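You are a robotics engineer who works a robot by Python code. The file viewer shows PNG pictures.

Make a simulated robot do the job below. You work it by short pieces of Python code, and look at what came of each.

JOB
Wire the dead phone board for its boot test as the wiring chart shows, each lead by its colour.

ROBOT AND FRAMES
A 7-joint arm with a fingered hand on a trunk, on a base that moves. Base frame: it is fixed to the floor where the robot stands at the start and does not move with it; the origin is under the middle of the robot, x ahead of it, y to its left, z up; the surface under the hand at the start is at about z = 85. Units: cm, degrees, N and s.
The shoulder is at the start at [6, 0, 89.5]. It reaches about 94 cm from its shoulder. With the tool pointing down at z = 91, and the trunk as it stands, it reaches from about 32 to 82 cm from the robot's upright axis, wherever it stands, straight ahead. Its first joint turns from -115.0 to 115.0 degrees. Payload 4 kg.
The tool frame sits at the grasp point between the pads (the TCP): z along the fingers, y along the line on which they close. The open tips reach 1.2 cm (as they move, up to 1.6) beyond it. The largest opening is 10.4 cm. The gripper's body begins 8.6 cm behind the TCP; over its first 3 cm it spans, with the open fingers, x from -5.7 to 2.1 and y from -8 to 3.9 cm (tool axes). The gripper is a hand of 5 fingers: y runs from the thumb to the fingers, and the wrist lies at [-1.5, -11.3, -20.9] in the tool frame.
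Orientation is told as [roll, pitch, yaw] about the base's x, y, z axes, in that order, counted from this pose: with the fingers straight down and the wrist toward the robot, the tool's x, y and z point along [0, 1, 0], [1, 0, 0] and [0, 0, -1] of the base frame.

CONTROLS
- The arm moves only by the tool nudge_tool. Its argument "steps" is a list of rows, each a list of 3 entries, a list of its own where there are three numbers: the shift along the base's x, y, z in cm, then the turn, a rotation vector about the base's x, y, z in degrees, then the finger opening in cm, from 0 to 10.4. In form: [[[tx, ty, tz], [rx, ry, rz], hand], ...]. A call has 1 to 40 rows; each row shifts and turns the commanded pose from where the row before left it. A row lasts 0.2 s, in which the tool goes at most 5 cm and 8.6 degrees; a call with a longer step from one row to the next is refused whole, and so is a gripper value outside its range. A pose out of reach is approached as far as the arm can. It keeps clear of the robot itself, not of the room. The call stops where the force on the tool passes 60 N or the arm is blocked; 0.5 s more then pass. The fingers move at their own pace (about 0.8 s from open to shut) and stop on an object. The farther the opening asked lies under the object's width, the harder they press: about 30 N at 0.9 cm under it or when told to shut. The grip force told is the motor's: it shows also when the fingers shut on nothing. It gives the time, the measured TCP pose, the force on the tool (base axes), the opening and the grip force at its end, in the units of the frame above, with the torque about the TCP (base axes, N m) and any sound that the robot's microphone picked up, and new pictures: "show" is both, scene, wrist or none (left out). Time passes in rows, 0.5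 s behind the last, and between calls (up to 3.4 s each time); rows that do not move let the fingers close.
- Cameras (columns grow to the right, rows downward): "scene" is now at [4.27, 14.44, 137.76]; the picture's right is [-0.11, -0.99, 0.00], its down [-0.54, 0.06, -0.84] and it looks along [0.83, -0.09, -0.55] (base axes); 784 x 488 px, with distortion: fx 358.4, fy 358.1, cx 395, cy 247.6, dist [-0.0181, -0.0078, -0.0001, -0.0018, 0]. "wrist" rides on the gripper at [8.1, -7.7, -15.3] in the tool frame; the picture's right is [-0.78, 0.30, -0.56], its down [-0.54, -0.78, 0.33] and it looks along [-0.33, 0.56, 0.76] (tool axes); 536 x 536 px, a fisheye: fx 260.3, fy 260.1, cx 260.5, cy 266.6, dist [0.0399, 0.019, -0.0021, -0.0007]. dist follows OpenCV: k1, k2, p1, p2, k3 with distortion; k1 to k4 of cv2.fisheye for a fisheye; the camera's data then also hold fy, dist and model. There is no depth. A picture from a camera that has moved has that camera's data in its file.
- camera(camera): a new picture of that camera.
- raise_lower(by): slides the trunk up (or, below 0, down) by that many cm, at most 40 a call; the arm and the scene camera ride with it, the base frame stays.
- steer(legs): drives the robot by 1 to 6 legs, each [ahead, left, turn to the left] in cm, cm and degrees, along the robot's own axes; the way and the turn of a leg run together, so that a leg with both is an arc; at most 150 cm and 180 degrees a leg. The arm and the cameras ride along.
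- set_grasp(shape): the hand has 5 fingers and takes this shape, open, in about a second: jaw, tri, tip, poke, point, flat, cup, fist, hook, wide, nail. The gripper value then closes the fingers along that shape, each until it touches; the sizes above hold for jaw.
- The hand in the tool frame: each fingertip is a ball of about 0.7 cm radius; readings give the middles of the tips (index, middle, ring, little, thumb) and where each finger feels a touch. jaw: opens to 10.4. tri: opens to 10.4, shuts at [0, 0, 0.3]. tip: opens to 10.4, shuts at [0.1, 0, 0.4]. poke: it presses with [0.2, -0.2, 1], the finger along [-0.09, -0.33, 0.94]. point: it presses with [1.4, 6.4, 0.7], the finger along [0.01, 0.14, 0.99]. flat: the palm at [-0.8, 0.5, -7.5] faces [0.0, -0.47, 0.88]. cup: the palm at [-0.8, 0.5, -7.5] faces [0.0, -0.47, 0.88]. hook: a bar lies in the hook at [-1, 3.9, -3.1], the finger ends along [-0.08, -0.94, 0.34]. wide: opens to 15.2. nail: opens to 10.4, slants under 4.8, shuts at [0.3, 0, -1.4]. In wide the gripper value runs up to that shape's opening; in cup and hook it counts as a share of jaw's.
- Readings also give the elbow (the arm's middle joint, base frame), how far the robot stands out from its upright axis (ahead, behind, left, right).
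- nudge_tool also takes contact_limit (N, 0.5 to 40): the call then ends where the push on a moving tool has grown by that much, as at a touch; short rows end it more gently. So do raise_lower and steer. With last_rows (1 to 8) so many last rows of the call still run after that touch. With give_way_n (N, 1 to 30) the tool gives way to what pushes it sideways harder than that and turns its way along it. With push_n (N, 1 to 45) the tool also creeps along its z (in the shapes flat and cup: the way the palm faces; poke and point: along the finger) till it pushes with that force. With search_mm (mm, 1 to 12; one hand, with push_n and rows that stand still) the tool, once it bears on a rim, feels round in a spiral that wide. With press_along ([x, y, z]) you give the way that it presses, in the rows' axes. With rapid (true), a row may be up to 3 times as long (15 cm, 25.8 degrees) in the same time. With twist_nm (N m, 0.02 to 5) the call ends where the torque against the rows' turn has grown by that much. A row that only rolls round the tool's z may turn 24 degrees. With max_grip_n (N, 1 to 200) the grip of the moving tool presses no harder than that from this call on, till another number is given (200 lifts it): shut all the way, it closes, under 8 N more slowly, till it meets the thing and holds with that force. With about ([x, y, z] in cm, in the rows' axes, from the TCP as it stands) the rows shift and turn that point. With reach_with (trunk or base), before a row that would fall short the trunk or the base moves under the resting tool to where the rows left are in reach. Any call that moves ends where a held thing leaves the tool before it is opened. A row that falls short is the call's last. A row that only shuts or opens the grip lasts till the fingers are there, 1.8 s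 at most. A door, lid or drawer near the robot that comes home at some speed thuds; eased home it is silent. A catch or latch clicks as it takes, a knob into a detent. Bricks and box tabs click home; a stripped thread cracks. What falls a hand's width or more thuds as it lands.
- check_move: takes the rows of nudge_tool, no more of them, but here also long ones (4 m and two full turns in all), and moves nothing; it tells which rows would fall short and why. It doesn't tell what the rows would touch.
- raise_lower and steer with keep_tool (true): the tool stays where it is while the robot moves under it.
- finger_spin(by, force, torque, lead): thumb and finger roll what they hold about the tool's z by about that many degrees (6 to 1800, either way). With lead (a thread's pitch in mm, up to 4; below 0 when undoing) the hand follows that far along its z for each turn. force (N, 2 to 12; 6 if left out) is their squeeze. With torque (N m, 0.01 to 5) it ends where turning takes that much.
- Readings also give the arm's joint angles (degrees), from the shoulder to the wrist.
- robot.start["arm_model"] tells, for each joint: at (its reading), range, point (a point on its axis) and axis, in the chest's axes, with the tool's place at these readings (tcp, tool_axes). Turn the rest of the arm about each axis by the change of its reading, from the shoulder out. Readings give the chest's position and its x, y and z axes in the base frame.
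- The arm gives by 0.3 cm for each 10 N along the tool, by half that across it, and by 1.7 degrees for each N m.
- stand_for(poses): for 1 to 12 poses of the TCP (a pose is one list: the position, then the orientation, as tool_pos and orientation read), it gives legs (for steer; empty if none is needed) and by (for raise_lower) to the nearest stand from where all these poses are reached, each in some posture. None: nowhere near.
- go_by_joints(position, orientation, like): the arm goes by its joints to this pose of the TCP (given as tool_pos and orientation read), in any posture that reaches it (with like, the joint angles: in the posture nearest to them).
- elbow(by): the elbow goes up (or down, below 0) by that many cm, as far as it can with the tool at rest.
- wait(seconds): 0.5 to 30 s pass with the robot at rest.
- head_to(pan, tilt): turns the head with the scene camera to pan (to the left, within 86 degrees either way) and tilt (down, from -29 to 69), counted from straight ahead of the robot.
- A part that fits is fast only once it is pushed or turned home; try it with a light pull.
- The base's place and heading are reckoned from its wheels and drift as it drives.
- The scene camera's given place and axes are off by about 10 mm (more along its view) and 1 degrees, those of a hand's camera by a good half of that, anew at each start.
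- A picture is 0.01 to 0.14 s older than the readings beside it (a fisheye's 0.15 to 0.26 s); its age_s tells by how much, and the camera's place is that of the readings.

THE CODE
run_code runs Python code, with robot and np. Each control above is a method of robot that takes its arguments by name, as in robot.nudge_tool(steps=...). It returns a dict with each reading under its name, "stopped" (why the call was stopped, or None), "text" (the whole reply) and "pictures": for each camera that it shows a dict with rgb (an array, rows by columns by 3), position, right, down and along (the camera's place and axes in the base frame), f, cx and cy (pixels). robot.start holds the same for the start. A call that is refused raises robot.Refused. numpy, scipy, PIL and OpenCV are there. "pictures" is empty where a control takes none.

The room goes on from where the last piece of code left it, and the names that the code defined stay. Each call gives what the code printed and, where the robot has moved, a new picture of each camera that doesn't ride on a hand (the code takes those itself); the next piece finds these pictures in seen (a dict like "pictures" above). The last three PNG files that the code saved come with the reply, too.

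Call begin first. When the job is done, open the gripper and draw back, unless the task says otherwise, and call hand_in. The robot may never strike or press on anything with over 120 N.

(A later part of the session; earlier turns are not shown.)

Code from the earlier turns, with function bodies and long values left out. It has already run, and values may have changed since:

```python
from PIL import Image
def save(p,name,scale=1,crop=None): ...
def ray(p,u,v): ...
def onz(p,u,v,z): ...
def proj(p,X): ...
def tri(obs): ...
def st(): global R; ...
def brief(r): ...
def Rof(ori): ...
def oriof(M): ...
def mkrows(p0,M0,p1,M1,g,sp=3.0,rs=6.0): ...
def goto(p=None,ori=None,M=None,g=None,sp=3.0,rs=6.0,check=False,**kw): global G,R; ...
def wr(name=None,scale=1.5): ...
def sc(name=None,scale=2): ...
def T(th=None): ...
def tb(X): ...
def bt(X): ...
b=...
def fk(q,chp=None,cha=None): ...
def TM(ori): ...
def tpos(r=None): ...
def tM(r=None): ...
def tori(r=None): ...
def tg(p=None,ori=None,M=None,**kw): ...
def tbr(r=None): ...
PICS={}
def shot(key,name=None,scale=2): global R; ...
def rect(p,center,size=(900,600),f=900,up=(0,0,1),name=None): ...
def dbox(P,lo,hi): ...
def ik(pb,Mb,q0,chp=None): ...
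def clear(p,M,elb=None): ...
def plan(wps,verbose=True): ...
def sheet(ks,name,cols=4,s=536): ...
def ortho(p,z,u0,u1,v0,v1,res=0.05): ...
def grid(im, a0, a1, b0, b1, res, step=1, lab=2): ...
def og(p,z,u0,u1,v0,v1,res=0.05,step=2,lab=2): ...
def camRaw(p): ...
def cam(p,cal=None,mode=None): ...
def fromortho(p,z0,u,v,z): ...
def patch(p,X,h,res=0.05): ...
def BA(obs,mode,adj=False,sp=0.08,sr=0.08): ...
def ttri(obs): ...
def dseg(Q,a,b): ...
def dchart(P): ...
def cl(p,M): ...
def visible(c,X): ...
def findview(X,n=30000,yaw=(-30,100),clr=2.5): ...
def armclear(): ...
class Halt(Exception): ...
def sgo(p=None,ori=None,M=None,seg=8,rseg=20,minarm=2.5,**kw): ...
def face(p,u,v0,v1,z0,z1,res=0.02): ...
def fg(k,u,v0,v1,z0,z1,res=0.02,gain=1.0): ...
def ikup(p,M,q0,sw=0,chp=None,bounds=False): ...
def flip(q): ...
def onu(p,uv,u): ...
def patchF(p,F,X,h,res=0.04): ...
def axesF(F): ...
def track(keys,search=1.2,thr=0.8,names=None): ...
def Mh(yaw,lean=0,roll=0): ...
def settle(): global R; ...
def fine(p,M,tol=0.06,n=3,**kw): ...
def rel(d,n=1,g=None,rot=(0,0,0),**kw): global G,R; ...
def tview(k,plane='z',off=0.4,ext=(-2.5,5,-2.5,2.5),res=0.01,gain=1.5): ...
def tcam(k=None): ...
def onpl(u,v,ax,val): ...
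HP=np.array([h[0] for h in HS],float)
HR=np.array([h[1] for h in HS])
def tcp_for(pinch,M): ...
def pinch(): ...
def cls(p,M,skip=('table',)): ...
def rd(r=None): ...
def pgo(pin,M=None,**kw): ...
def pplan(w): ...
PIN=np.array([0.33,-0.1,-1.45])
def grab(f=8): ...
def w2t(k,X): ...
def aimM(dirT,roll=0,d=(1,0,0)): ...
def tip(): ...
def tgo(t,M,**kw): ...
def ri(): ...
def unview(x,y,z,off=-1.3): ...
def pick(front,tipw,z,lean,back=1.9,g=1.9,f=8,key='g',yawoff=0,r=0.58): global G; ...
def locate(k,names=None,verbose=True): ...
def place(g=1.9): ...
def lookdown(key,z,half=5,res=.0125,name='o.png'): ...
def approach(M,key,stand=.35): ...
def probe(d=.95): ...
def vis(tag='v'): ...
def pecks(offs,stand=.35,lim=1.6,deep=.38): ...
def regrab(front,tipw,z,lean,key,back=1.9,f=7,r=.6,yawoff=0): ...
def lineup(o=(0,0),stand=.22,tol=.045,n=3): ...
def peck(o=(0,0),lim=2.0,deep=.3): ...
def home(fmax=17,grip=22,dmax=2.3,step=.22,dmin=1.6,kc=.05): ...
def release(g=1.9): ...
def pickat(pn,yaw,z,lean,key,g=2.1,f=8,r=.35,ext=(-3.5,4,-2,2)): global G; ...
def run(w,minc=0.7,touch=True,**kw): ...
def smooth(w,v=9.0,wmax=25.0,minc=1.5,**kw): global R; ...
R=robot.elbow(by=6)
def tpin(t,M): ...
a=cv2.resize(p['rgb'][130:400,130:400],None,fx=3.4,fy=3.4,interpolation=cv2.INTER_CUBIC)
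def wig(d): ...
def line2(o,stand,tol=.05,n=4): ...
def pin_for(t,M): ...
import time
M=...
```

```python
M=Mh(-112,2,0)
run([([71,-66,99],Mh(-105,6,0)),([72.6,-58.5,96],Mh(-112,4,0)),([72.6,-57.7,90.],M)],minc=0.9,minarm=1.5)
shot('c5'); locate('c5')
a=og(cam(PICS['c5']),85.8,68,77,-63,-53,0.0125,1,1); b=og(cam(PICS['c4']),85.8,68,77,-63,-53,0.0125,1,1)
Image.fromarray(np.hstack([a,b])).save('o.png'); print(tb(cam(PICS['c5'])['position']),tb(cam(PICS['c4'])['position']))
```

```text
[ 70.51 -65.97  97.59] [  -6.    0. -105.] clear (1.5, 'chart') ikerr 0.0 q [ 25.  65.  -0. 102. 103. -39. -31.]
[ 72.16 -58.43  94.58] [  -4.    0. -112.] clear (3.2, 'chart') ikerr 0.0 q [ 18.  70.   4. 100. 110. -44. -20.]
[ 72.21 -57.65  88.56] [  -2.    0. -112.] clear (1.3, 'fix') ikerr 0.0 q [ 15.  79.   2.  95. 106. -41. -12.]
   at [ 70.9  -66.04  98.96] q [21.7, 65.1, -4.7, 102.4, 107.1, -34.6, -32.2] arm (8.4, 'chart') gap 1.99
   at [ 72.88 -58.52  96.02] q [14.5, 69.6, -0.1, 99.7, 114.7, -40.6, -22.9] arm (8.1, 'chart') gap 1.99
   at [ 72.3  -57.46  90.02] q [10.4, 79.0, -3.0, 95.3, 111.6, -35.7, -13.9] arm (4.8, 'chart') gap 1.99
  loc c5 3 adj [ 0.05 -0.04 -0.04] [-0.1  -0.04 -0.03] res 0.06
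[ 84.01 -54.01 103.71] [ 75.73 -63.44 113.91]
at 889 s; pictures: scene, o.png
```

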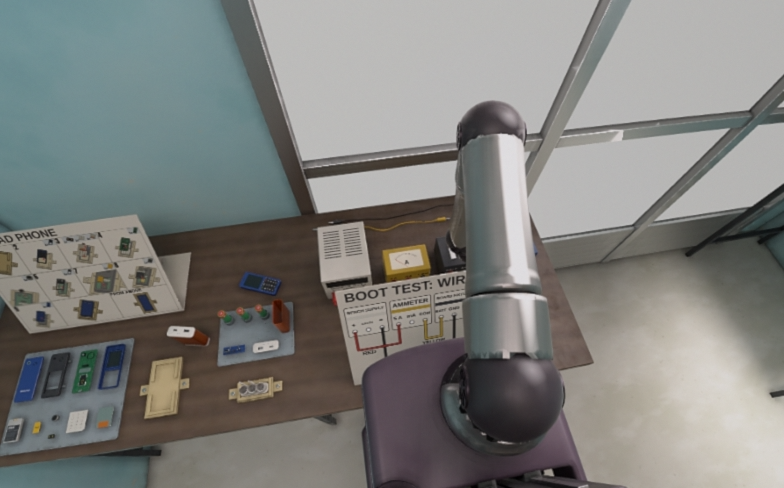

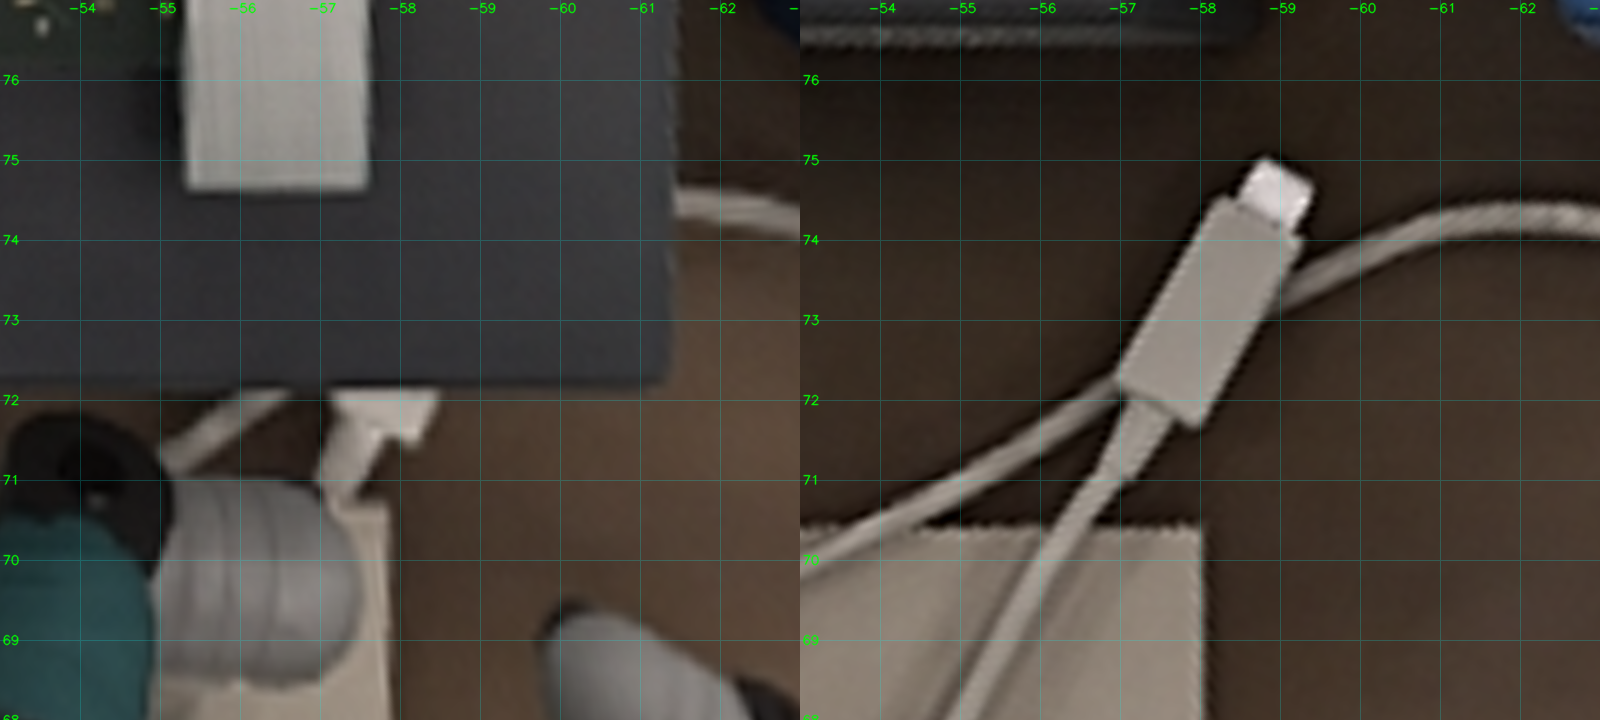

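```python
M=Mh(-114,2,0); G=2.1
pn=np.array([72.68,-57.91])
tg(tcp_for([*pn,87.2],M),M=M,sp=.5,contact_limit=2); settle(); rd()
e=np.r_[pn-pinch()[:2],0]; rel(e*.7+[0,0,-.3],2); settle(); rd()
rel([0,0,86.0-pinch()[2]],8,contact_limit=1.5); rd()
rel([0,0,0],7,g=0,max_grip_n=5); rd()
rel([0,0,0],2,max_grip_n=8); rd()
rel([-.3,-.3,2.2],5); rd()
shot('c6'); save(PICS['c6'],'w.png',2)
Image.fromarray(tview('c6',off=-1.3,ext=(-2.5,5,-2,2),gain=1.4)).save('t.png')
```

```text
pinch [ 72.87 -58.08  87.18] F [-0.03 -0.44 -0.11] gap 1.99 grip 0.0 tips [0.3, 1.66, -1.25] [0.24, -1.82, -1.58] touch None | None 
  pinch [ 72.69 -57.91  86.81] F [0.13 0.39 0.53] gap 1.99 grip 0.1 tips [0.3, 1.66, -1.25] [0.24, -1.82, -1.58] touch None | None 
  pinch [ 72.67 -57.91  86.09] F [ 0.73 -0.    0.2 ] gap 1.99 grip 0.0 tips [0.3, 1.66, -1.25] [0.24, -1.82, -1.58] touch None | None 
  pinch [ 72.59 -57.8   86.1 ] F [-0.01 -0.1   0.17] gap 0.76 grip 4.9 tips [0.26, 1.0, -1.4] [0.32, -1.32, -1.4] touch [[0.41, 0.55, -1.38], None, None, None, [0.28, -0.69, -1.49]] | None 
  pinch [ 72.59 -57.8   86.1 ] F [0.09 0.39 0.03] gap 0.69 grip 7.8 tips [0.29, 1.03, -1.29] [0.21, -1.31, -1.67] touch [[0.36, 0.5, -1.38], None, None, None, [0.2, -0.72, -1.52]] | None 
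  pinch [ 72.25 -58.15  88.22] F [0.01 0.41 0.1 ] gap 0.68 grip 7.6 tips [0.27, 0.8, -1.3] [0.21, -1.31, -1.67] touch [[0.32, 0.44, -1.38], None, None, None, [0.15, -0.64, -1.53]] | None
at 899 s; pictures: scene, w.png, t.png
```

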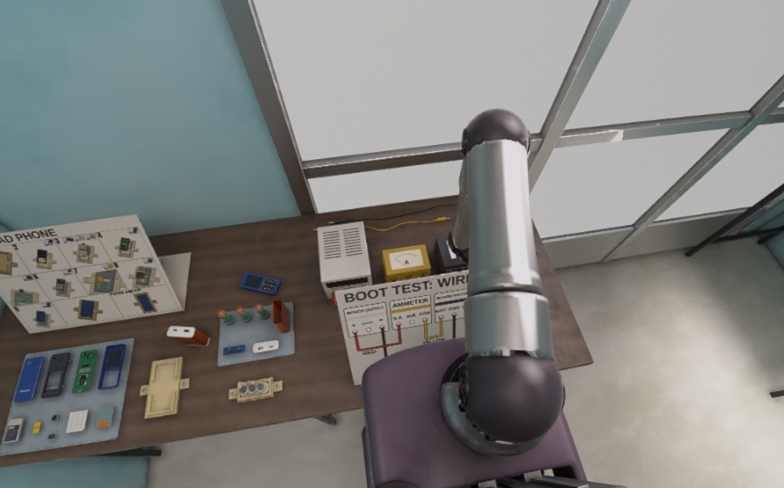

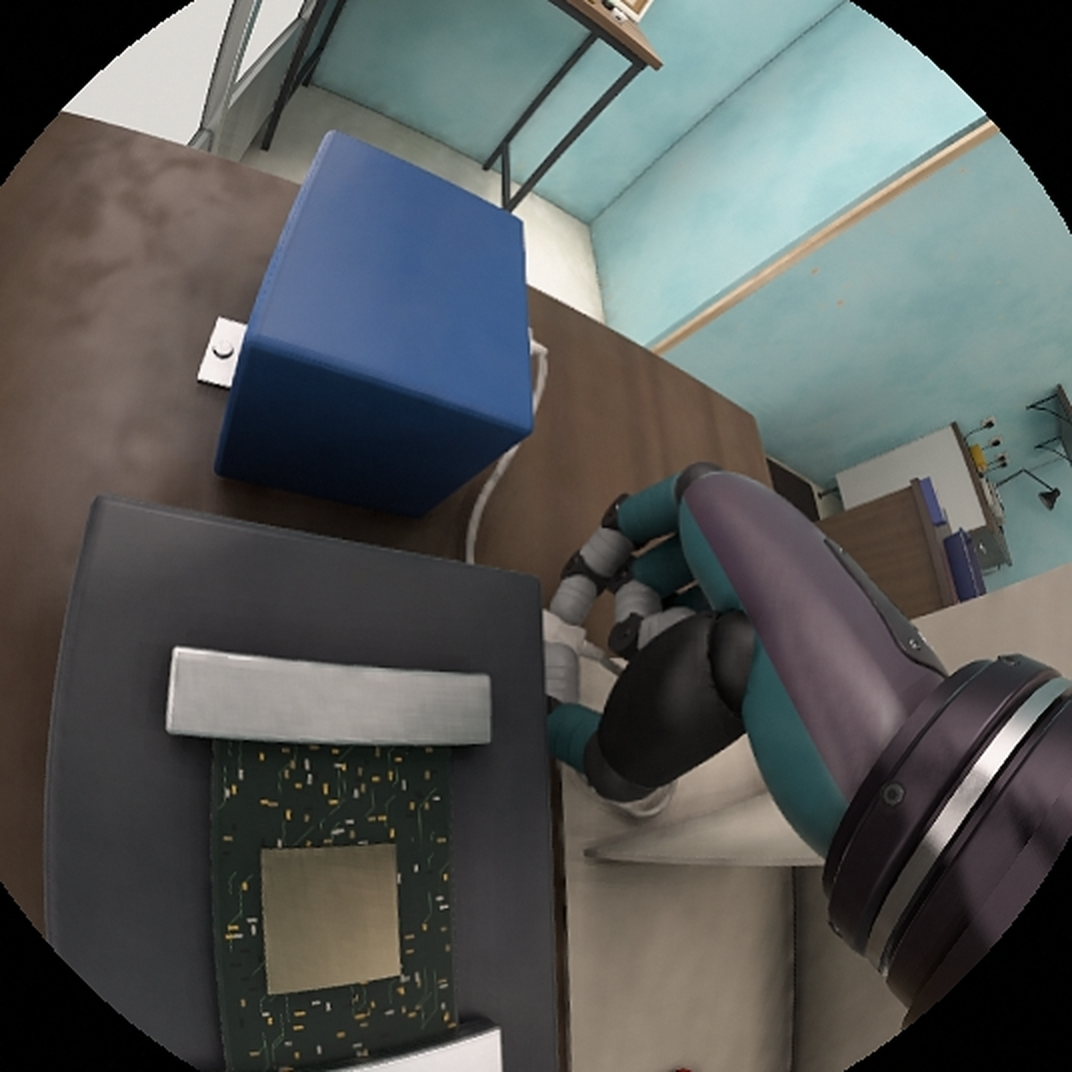

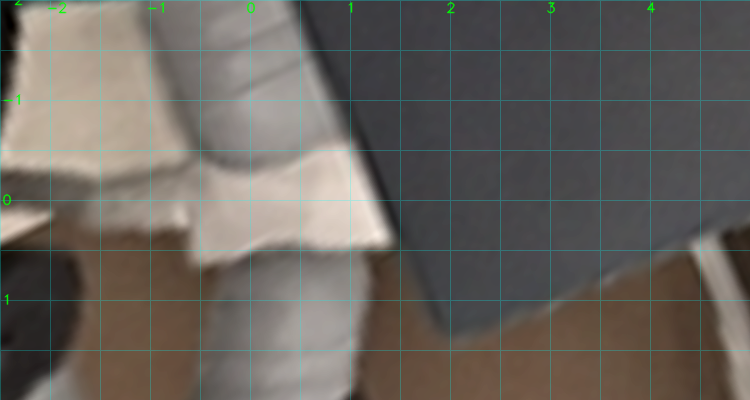

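```python
M=Mh(-90,6,0)
run([([72.3,-60,90],Mh(-103,4,0)),([72.6,-63,92.5],M),([73,-64.5,94.5],M)],minc=0.9,minarm=1.5,sp=.8,rs=4)
shot('c7'); save(PICS['c7'],'w.png',2); rd()
Image.fromarray(np.vstack([tview(k,off=-1.3,ext=(-2.5,5,-2,2),gain=1.2) for k in ('c2a','c7')])).save('t.png')
```

```text
[ 71.86 -60.    88.58] [  -4.    0. -103.] clear (1.5, 'fix') ikerr 0.0 q [ 11.  79.  -6.  96. 104. -32. -17.]
[ 72.12 -63.1   91.09] [ -6.   0. -90.] clear (2.5, 'fix') ikerr 0.0 q [ 10.  76. -12. 100.  91. -26. -17.]
[ 72.52 -64.6   93.09] [ -6.   0. -90.] clear (2.8, 'chart') ikerr 0.0 q [ 12.  73. -12. 101.  92. -25. -22.]
   at [ 72.42 -60.03  90.07] q [10.5, 79.6, -6.6, 95.5, 104.9, -31.8, -17.0] arm (3.9, 'chart') gap 0.68
   at [ 72.6  -62.9   92.39] q [9.3, 76.5, -13.2, 99.9, 90.3, -24.4, -16.0] arm (3.3, 'chart') gap 0.61
   at [ 72.89 -64.75  94.69] q [11.4, 73.1, -13.8, 100.9, 91.7, -23.8, -20.7] arm (4.8, 'chart') gap 0.61
  pinch [ 72.89 -64.77  94.68] F [-0.14  0.02 -0.16] gap 0.61 grip 7.9 tips [0.38, 0.88, -1.32] [0.35, -1.3, -1.51] touch [[0.38, 0.51, -1.42], None, None, None, [0.37, -0.8, -1.47]] | None 
at 905 s; pictures: scene, w.png, t.png
```

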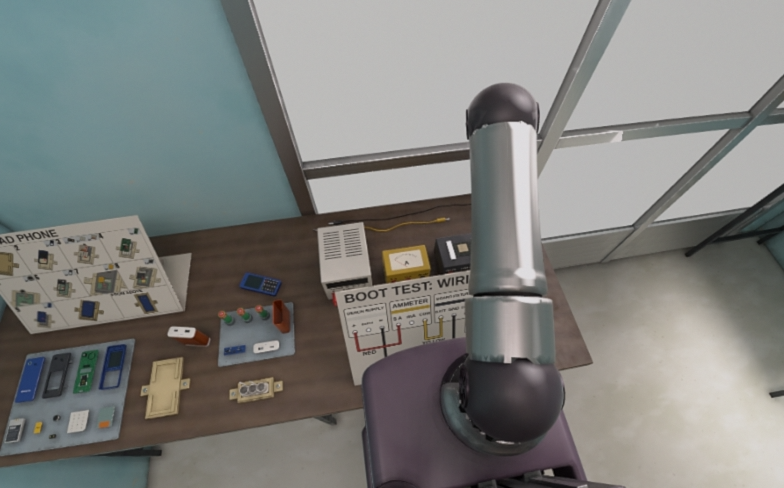

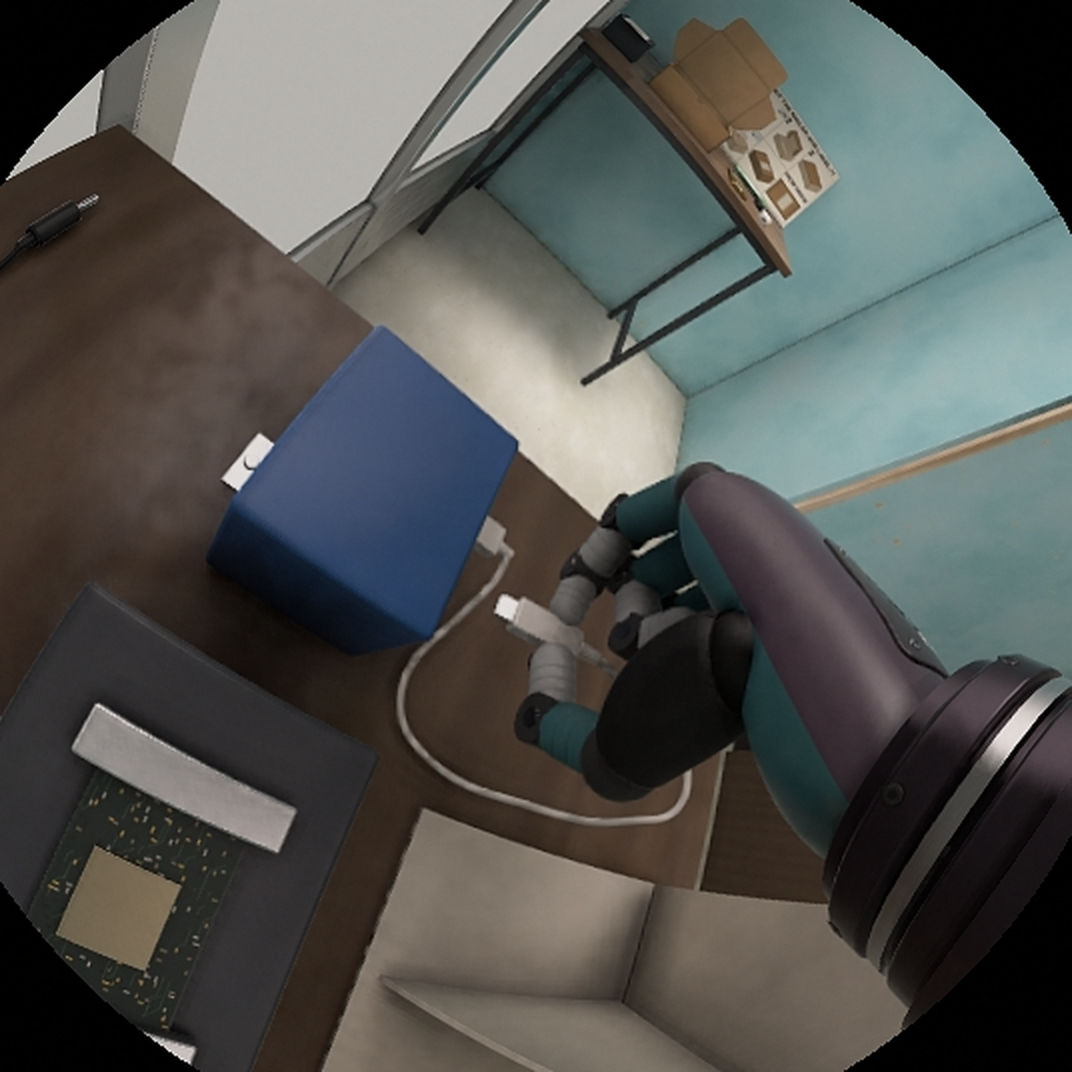

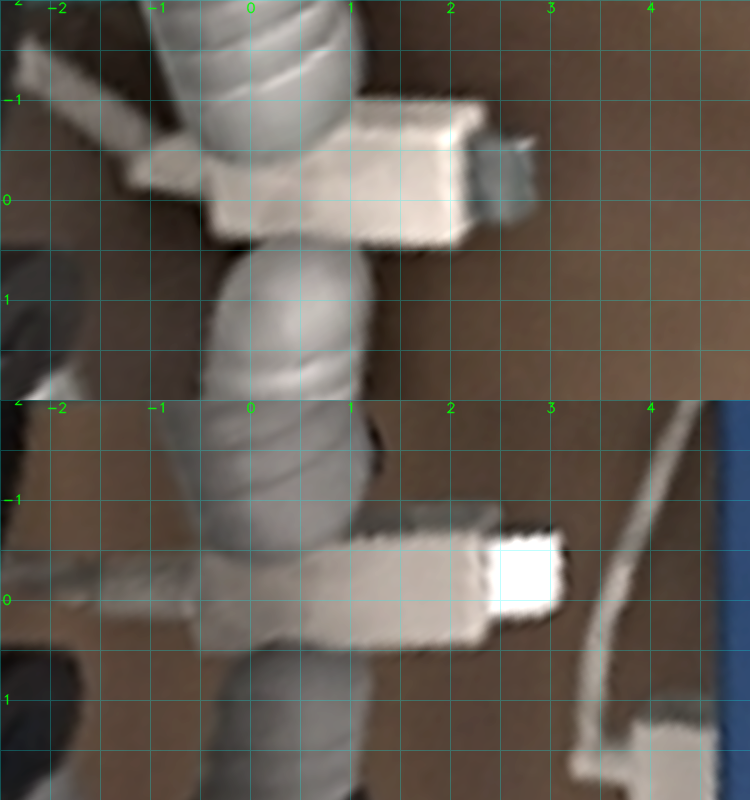

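```python
M=Mh(-90,6,0)
tg(tcp_for([75.15,-66,94.4],M),M=M,sp=.6,contact_limit=2); settle(); rd()
ks=[]
for i in range(4):
    rel([0,0,-.35],3); rel([0,0,0],2); rd(); k=f'l{i}'; shot(k); ks.append(k)
Image.fromarray(np.vstack([tview(k,off=-1.3,ext=(-2.5,5,-1.5,1),gain=1.2) for k in ['c2a']+ks])).save('t.png')
```

```text
pinch [ 75.21 -65.84  94.38] F [-0.24  0.03 -0.27] gap 0.62 grip 7.9 tips [0.38, 0.88, -1.32] [0.23, -1.29, -1.56] touch [[0.42, 0.55, -1.41], None, None, None, [0.24, -0.74, -1.47]] | None 
  pinch [ 75.28 -65.99  94.02] F [-0.23  0.19 -0.07] gap 0.63 grip 8.2 tips [0.38, 0.88, -1.32] [0.23, -1.29, -1.56] touch [[0.35, 0.48, -1.41], None, None, None, [0.3, -0.81, -1.56]] | None 
  pinch [ 75.29 -66.    93.58] F [-0.12  0.02 -0.29] gap 0.6 grip 8.1 tips [0.38, 0.88, -1.32] [0.23, -1.29, -1.56] touch [[0.39, 0.45, -1.47], None, None, None, [0.29, -0.83, -1.43]] | None 
  pinch [ 75.19 -65.97  93.15] F [-0.41 -0.03  1.24] gap 0.6 grip 8.2 tips [0.38, 0.88, -1.32] [0.23, -1.29, -1.56] touch [[0.37, 0.58, -1.42], None, None, None, [0.34, -0.77, -1.49]] | None 
  pinch [ 75.17 -65.9   93.01] F [-0.92  0.42  2.64] gap 0.62 grip 8.1 tips [0.4, 0.91, -1.3] [0.23, -1.29, -1.56] touch [[0.39, 0.53, -1.33], None, None, None, [0.33, -0.84, -1.49]] | None
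at 915 s; pictures: scene, t.png
```

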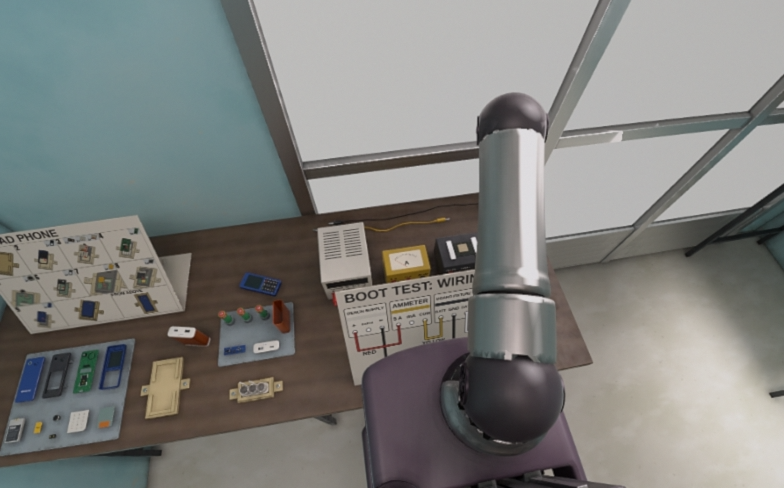

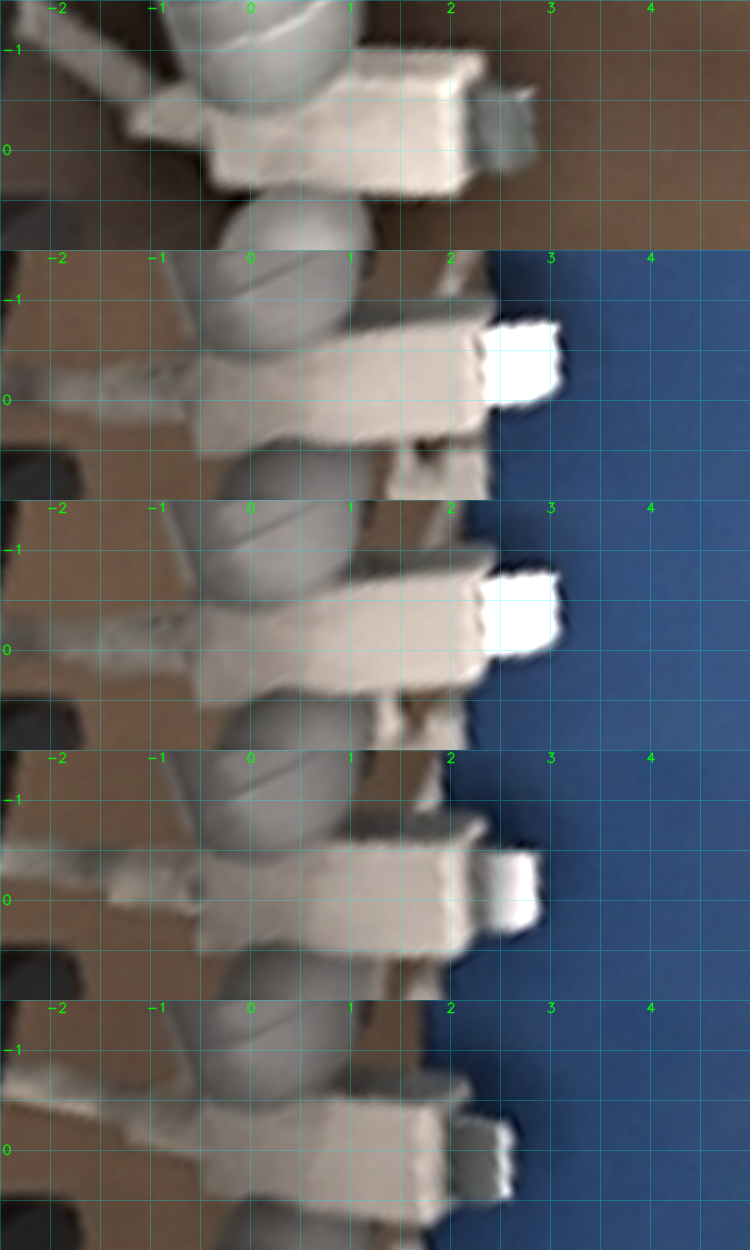

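```python
ks=['l3']
for i in range(4):
    rel([0,0,.12],2); rel([0,0,0],3); rd(); k=f'm{i}'; shot(k); ks.append(k); pt,Mt=locate(k); print(pt+Mt@PIN)
Image.fromarray(np.vstack([tview(k,off=-1.3,ext=(-2.5,5,-1.5,1),gain=1.2) for k in ks])).save('t.png')
```

```text
pinch [ 75.18 -65.86  93.07] F [-0.94  0.22  2.37] gap 0.65 grip 8.2 tips [0.41, 0.86, -1.3] [0.27, -1.35, -1.57] touch [[0.44, 0.5, -1.38], None, None, None, [0.37, -0.76, -1.53]] | None 
  loc m0 3 adj [-0.01 -0.14  0.11] [ 0.03 -0.09 -0.01] res 0.16
[ 75.39 -65.97  93.14]
  pinch [ 75.29 -65.88  92.94] F [-0.23 -0.3   1.14] gap 0.66 grip 8.4 tips [0.42, 1.0, -1.3] [0.27, -1.35, -1.57] touch [[0.52, 0.47, -1.47], None, None, None, [0.36, -0.7, -1.45]] | None 
  loc m1 3 adj [ 0.01 -0.12  0.15] [ 0.   -0.09  0.01] res 0.14
[ 75.37 -65.96  93.2 ]
  pinch [ 75.13 -66.04  93.15] F [0.09 0.25 0.38] gap 0.64 grip 7.8 tips [0.42, 1.0, -1.3] [0.27, -1.35, -1.57] touch [[0.37, 0.46, -1.39], None, None, None, [0.26, -0.72, -1.4]] | None 
  loc m2 3 adj [ 0.07 -0.07  0.08] [ 0.01 -0.16  0.01] res 0.13
[ 75.28 -65.97  93.31]
  pinch [ 75.23 -65.98  93.4 ] F [-0.06 -0.38  0.05] gap 0.62 grip 7.2 tips [0.43, 0.88, -1.33] [0.27, -1.35, -1.57] touch [[0.42, 0.5, -1.44], None, None, None, [0.29, -0.68, -1.5]] | None 
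  loc m3 3 adj [-0.01 -0.05  0.09] [ 0.04 -0.08 -0.04] res 0.13
[ 75.33 -66.01  93.52]
at 923 s; pictures: scene, t.png
```

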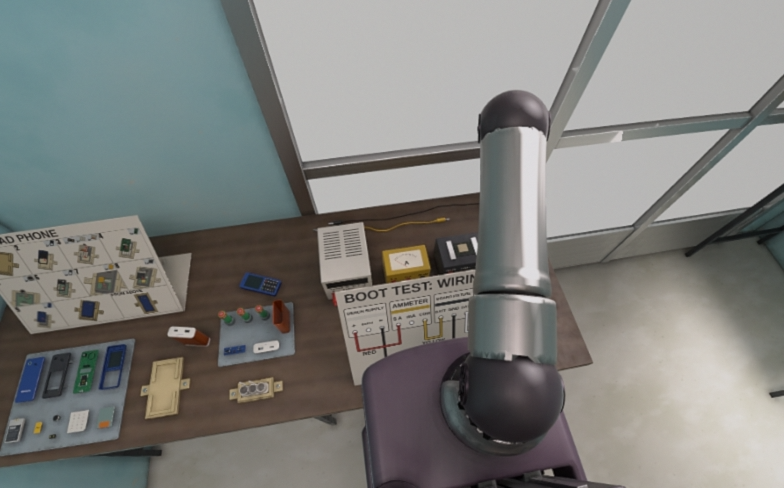

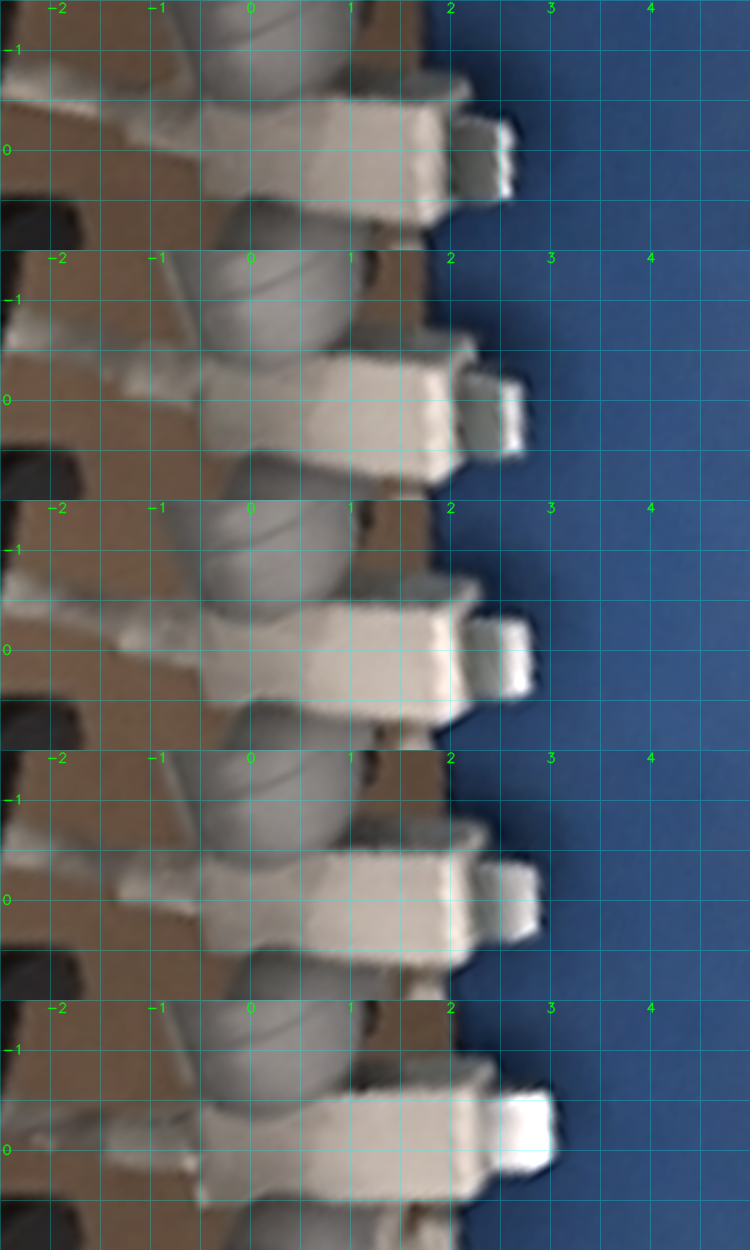

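```python
rel([-.6,0,.8],3)
M14=Mh(-90,14,0)
run([([71.5,-65,93],Mh(-90,10,0)),([70.5,-65.5,87.2],M14)],minc=0.8,minarm=1.5,sp=.8,rs=3)
ks=[]
for i in range(5):
    k=f'n{i}'; shot(k); ks.append(k); pt,Mt=locate(k,verbose=False); print(pinch(),pt+Mt@PIN,tb(R['mean force']),R.get('touch'))
    if tb(R['mean force'])[2]>1.0: break
    rel([0,0,-.5 if i==0 else -.25],3)
Image.fromarray(np.vstack([tview(k,off=-1.3,ext=(-2.5,5,-1.5,1),gain=1.2) for k in ks])).save('t.png'); save(PICS[ks[0]],'w.png',2)
```

```text
[ 70.92 -65.1   91.63] [-10.   0. -90.] clear (2.8, 'chart') ikerr 0.0 q [ 13.  75. -12.  99.  97. -26. -28.]
[ 69.83 -65.6   85.87] [-14.   0. -90.] clear (1.1, 'table') ikerr 0.0 q [ 15.  85. -10.  90. 100. -30. -33.]
   at [ 71.5  -64.95  93.02] q [13.3, 75.1, -12.0, 98.8, 97.1, -26.6, -28.9] arm (3.8, 'chart') gap 0.62
   at [ 70.67 -65.47  87.27] q [16.1, 84.3, -9.9, 90.2, 99.6, -29.3, -33.3] arm (2.9, 'chart') gap 0.61
[ 70.67 -65.41  87.26] [ 70.68 -65.52  87.26] [ 0.12  0.05 -0.36] [[0.36, 0.44, -1.39], None, None, None, [0.28, -0.76, -1.41]]
[ 70.57 -65.56  86.81] [ 70.67 -65.58  86.74] [ 0.17  0.04 -0.36] [[0.46, 0.42, -1.4], None, None, None, [0.3, -0.78, -1.5]]
[ 70.61 -65.45  86.52] [ 70.68 -65.48  86.52] [ 0.12  0.2  -0.18] [[0.33, 0.52, -1.41], None, None, None, [0.35, -0.8, -1.52]]
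[ 70.69 -65.44  86.35] [ 70.69 -65.48  86.35] [-0.17 -0.14 -0.11] [[0.3, 0.52, -1.42], None, None, None, [0.25, -0.68, -1.56]]
[ 70.57 -65.4   86.07] [ 70.57 -65.4   86.07] [ 0.08 -0.    0.26] [[0.34, 0.44, -1.38], None, None, None, [0.32, -0.7, -1.49]]
at 936 s; pictures: scene, t.png, w.png
```

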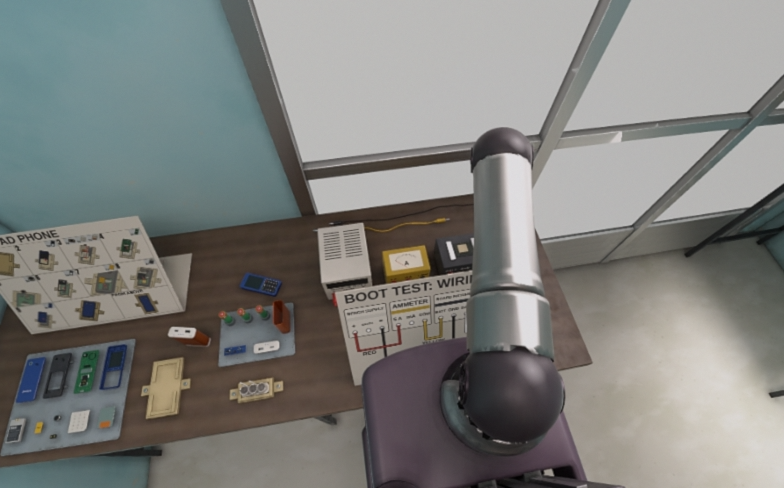

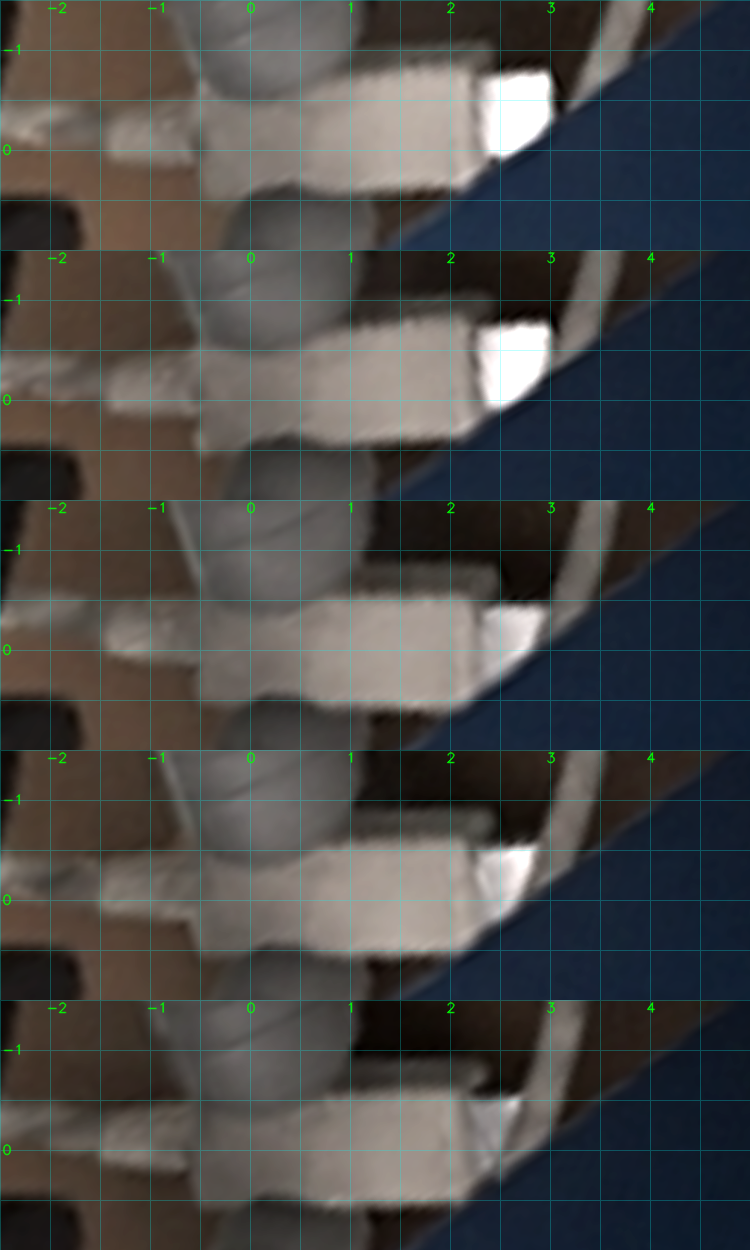

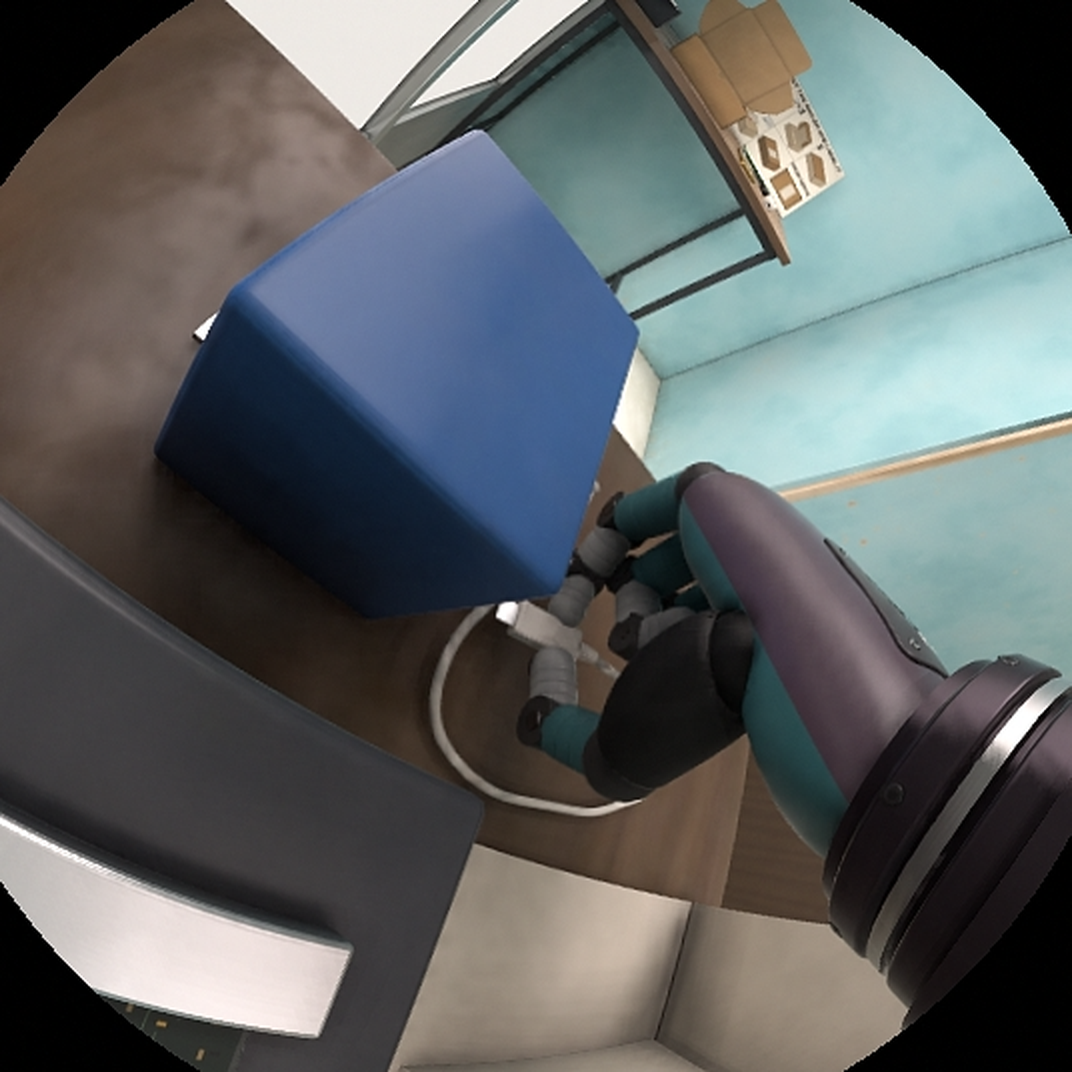

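```python
rel([-.8,0,.3],3); rel([0,0,2],4); rd()
M=Mh(-90,6,0)
run([([71,-65.5,93.5],Mh(-90,9,0)),([73.5,-66,94.6],M),([75.3,-66,94.3],M)],minc=0.8,minarm=1.5,sp=.8,rs=3)
ks=['p0']; shot('p0')
for i in range(6):
    rel([0,0,-.5 if i==0 else -.2],3); rel([0,0,0],3); rd()
    if tb(R['mean force'])[2]>1.2: break
shot('p1'); 
rel([0,0,0],5,max_grip_n=1.5); rd(); shot('p2')
Image.fromarray(np.vstack([tview(k,off=-1.3,ext=(-2.5,5,-1.5,1),gain=1.2) for k in ['c2a','p0','p1','p2']])).save('t.png')
```

```text
pinch [ 69.57 -65.54  88.05] F [-0.44 -0.08 -1.2 ] gap 0.68 grip 8.2 tips [0.28, 0.87, -1.42] [0.16, -1.25, -1.57] touch [[0.34, 0.47, -1.4], None, None, None, [0.29, -0.68, -1.44]] | None 
[ 70.45 -65.6   92.12] [ -9.  -0. -90.] clear (1.9, 'chart') ikerr 0.0 q [ 12.  75. -14. 100.  94. -24. -24.]
[ 73.02 -66.1   93.19] [ -6.   0. -90.] clear (2.7, 'chart') ikerr 0.0 q [ 13.  74. -14.  98.  94. -24. -25.]
[ 74.82 -66.1   92.89] [ -6.   0. -90.] clear (1.4, 'fl') ikerr 0.0 q [ 14.  74. -12.  95.  98. -26. -30.]
   at [ 71.05 -65.14  93.43] q [11.9, 75.8, -14.3, 99.5, 95.2, -24.5, -25.3] arm (3.5, 'chart') gap 0.68
   at [ 73.48 -66.18  94.65] q [12.7, 74.0, -14.7, 98.3, 94.1, -22.8, -24.4] arm (5.2, 'chart') gap 0.65
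   at [ 75.43 -66.01  94.2 ] q [14.0, 74.5, -11.9, 94.8, 98.7, -25.6, -30.3] arm (6.3, 'chart') gap 0.65
  pinch [ 75.5  -65.97  93.73] F [ 0.23 -0.08  0.19] gap 0.65 grip 7.5 tips [0.28, 0.87, -1.42] [0.34, -1.24, -1.51] touch [[0.28, 0.46, -1.42], None, None, None, [0.27, -0.77, -1.51]] | None 
  pinch [ 75.51 -65.99  93.64] F [0.05 0.03 0.05] gap 0.65 grip 8.6 tips [0.28, 0.87, -1.42] [0.34, -1.24, -1.51] touch [[0.25, 0.55, -1.38], None, None, None, [0.24, -0.8, -1.51]] | None 
  pinch [ 75.57 -65.94  93.44] F [-0.34 -0.02  0.31] gap 0.53 grip 8.2 tips [0.33, 0.98, -1.33] [0.34, -1.24, -1.51] touch [[0.41, 0.51, -1.26], None, None, None, [0.32, -0.76, -1.48]] | None 
  pinch [ 75.47 -66.06  93.12] F [0.5  0.08 0.84] gap 0.53 grip 7.9 tips [0.33, 0.98, -1.33] [0.34, -1.24, -1.51] touch [[0.34, 0.48, -1.3], None, None, None, [0.32, -0.71, -1.42]] | None 
  pinch [ 75.54 -66.13  93.01] F [-1.12  0.17  2.17] gap 0.62 grip 7.8 tips [0.3, 0.88, -1.33] [0.34, -1.24, -1.51] touch [[0.37, 0.46, -1.44], None, None, None, [0.21, -0.77, -1.56]] | None 
  pinch [ 75.55 -66.11  92.99] F [-0.58  0.09  1.52] gap 0.72 grip 1.3 tips [0.24, 0.98, -1.32] [0.33, -1.36, -1.49] touch [[0.31, 0.53, -1.52], None, None, None, [0.31, -0.76, -1.46]] | None
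at 954 s; pictures: scene, t.png
```

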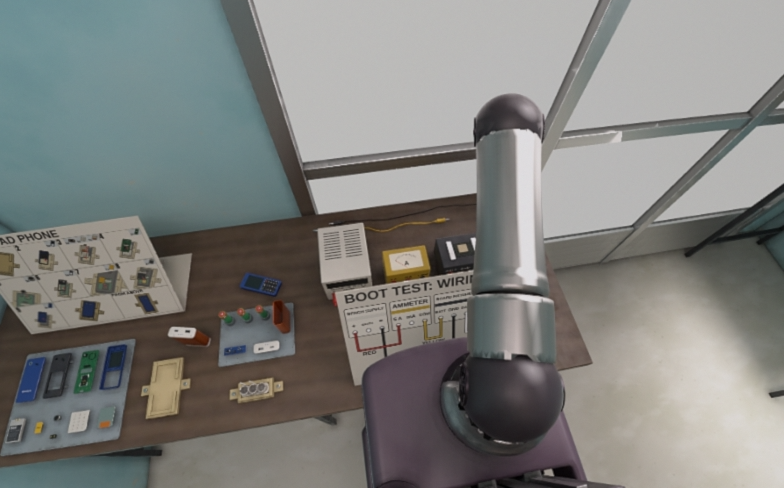

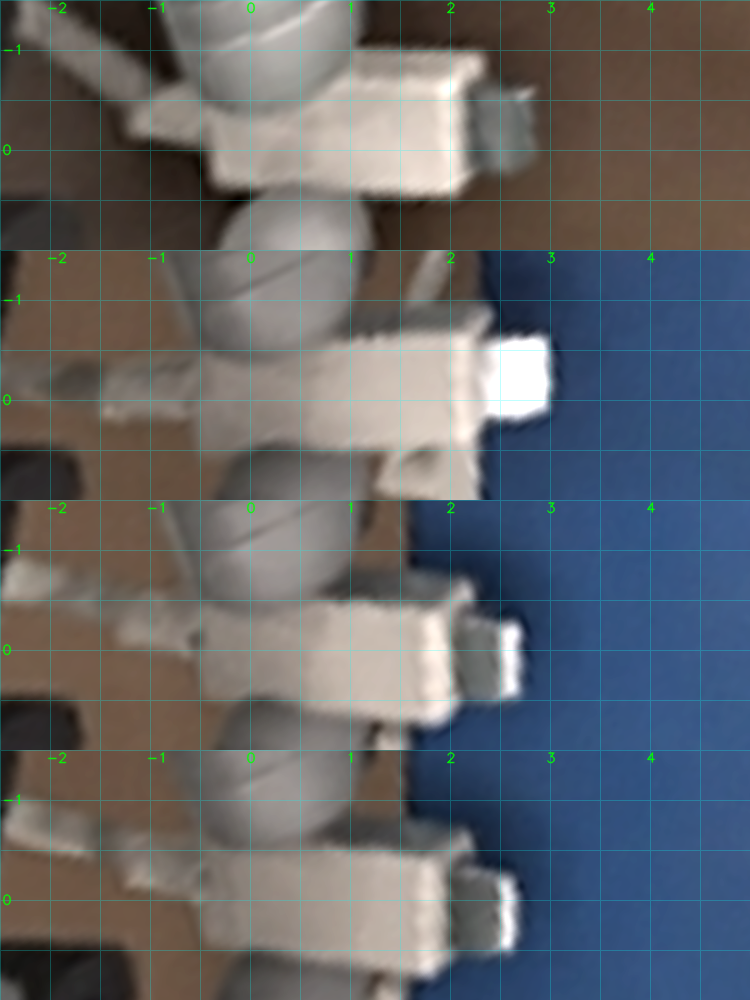

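```python
rel([0,0,0],4,max_grip_n=8); rd(); shot('p3')
rel([0,0,.3],3); rel([0,0,0],2); rd(); shot('p4')
rel([-.3,0,.7],3); rel([0,0,0],2); rd(); shot('p5')
robot.wait(seconds=2); shot('p6')
Image.fromarray(np.vstack([tview(k,off=-1.3,ext=(-2.5,5,-1.5,1),gain=1.2) for k in ['c2a','p3','p4','p5','p6']])).save('t.png')
```

```text
pinch [ 75.55 -65.95  93.04] F [-0.29  0.21  0.78] gap 0.7 grip 8.3 tips [0.27, 1.07, -1.45] [0.35, -1.34, -1.62] touch [[0.26, 0.52, -1.37], None, None, None, [0.41, -0.68, -1.58]] | None 
  pinch [ 75.48 -66.    93.23] F [-0.17  0.35 -0.36] gap 0.7 grip 8.3 tips [0.27, 1.07, -1.45] [0.19, -1.35, -1.44] touch [[0.34, 0.48, -1.32], None, None, None, [0.28, -0.73, -1.55]] | None 
  pinch [ 75.15 -66.05  93.95] F [-0.16 -0.55 -0.21] gap 0.7 grip 7.8 tips [0.27, 1.07, -1.45] [0.19, -1.35, -1.44] touch [[0.25, 0.49, -1.44], None, None, None, [0.18, -0.64, -1.49]] | None
at 962 s; pictures: scene, t.png
```

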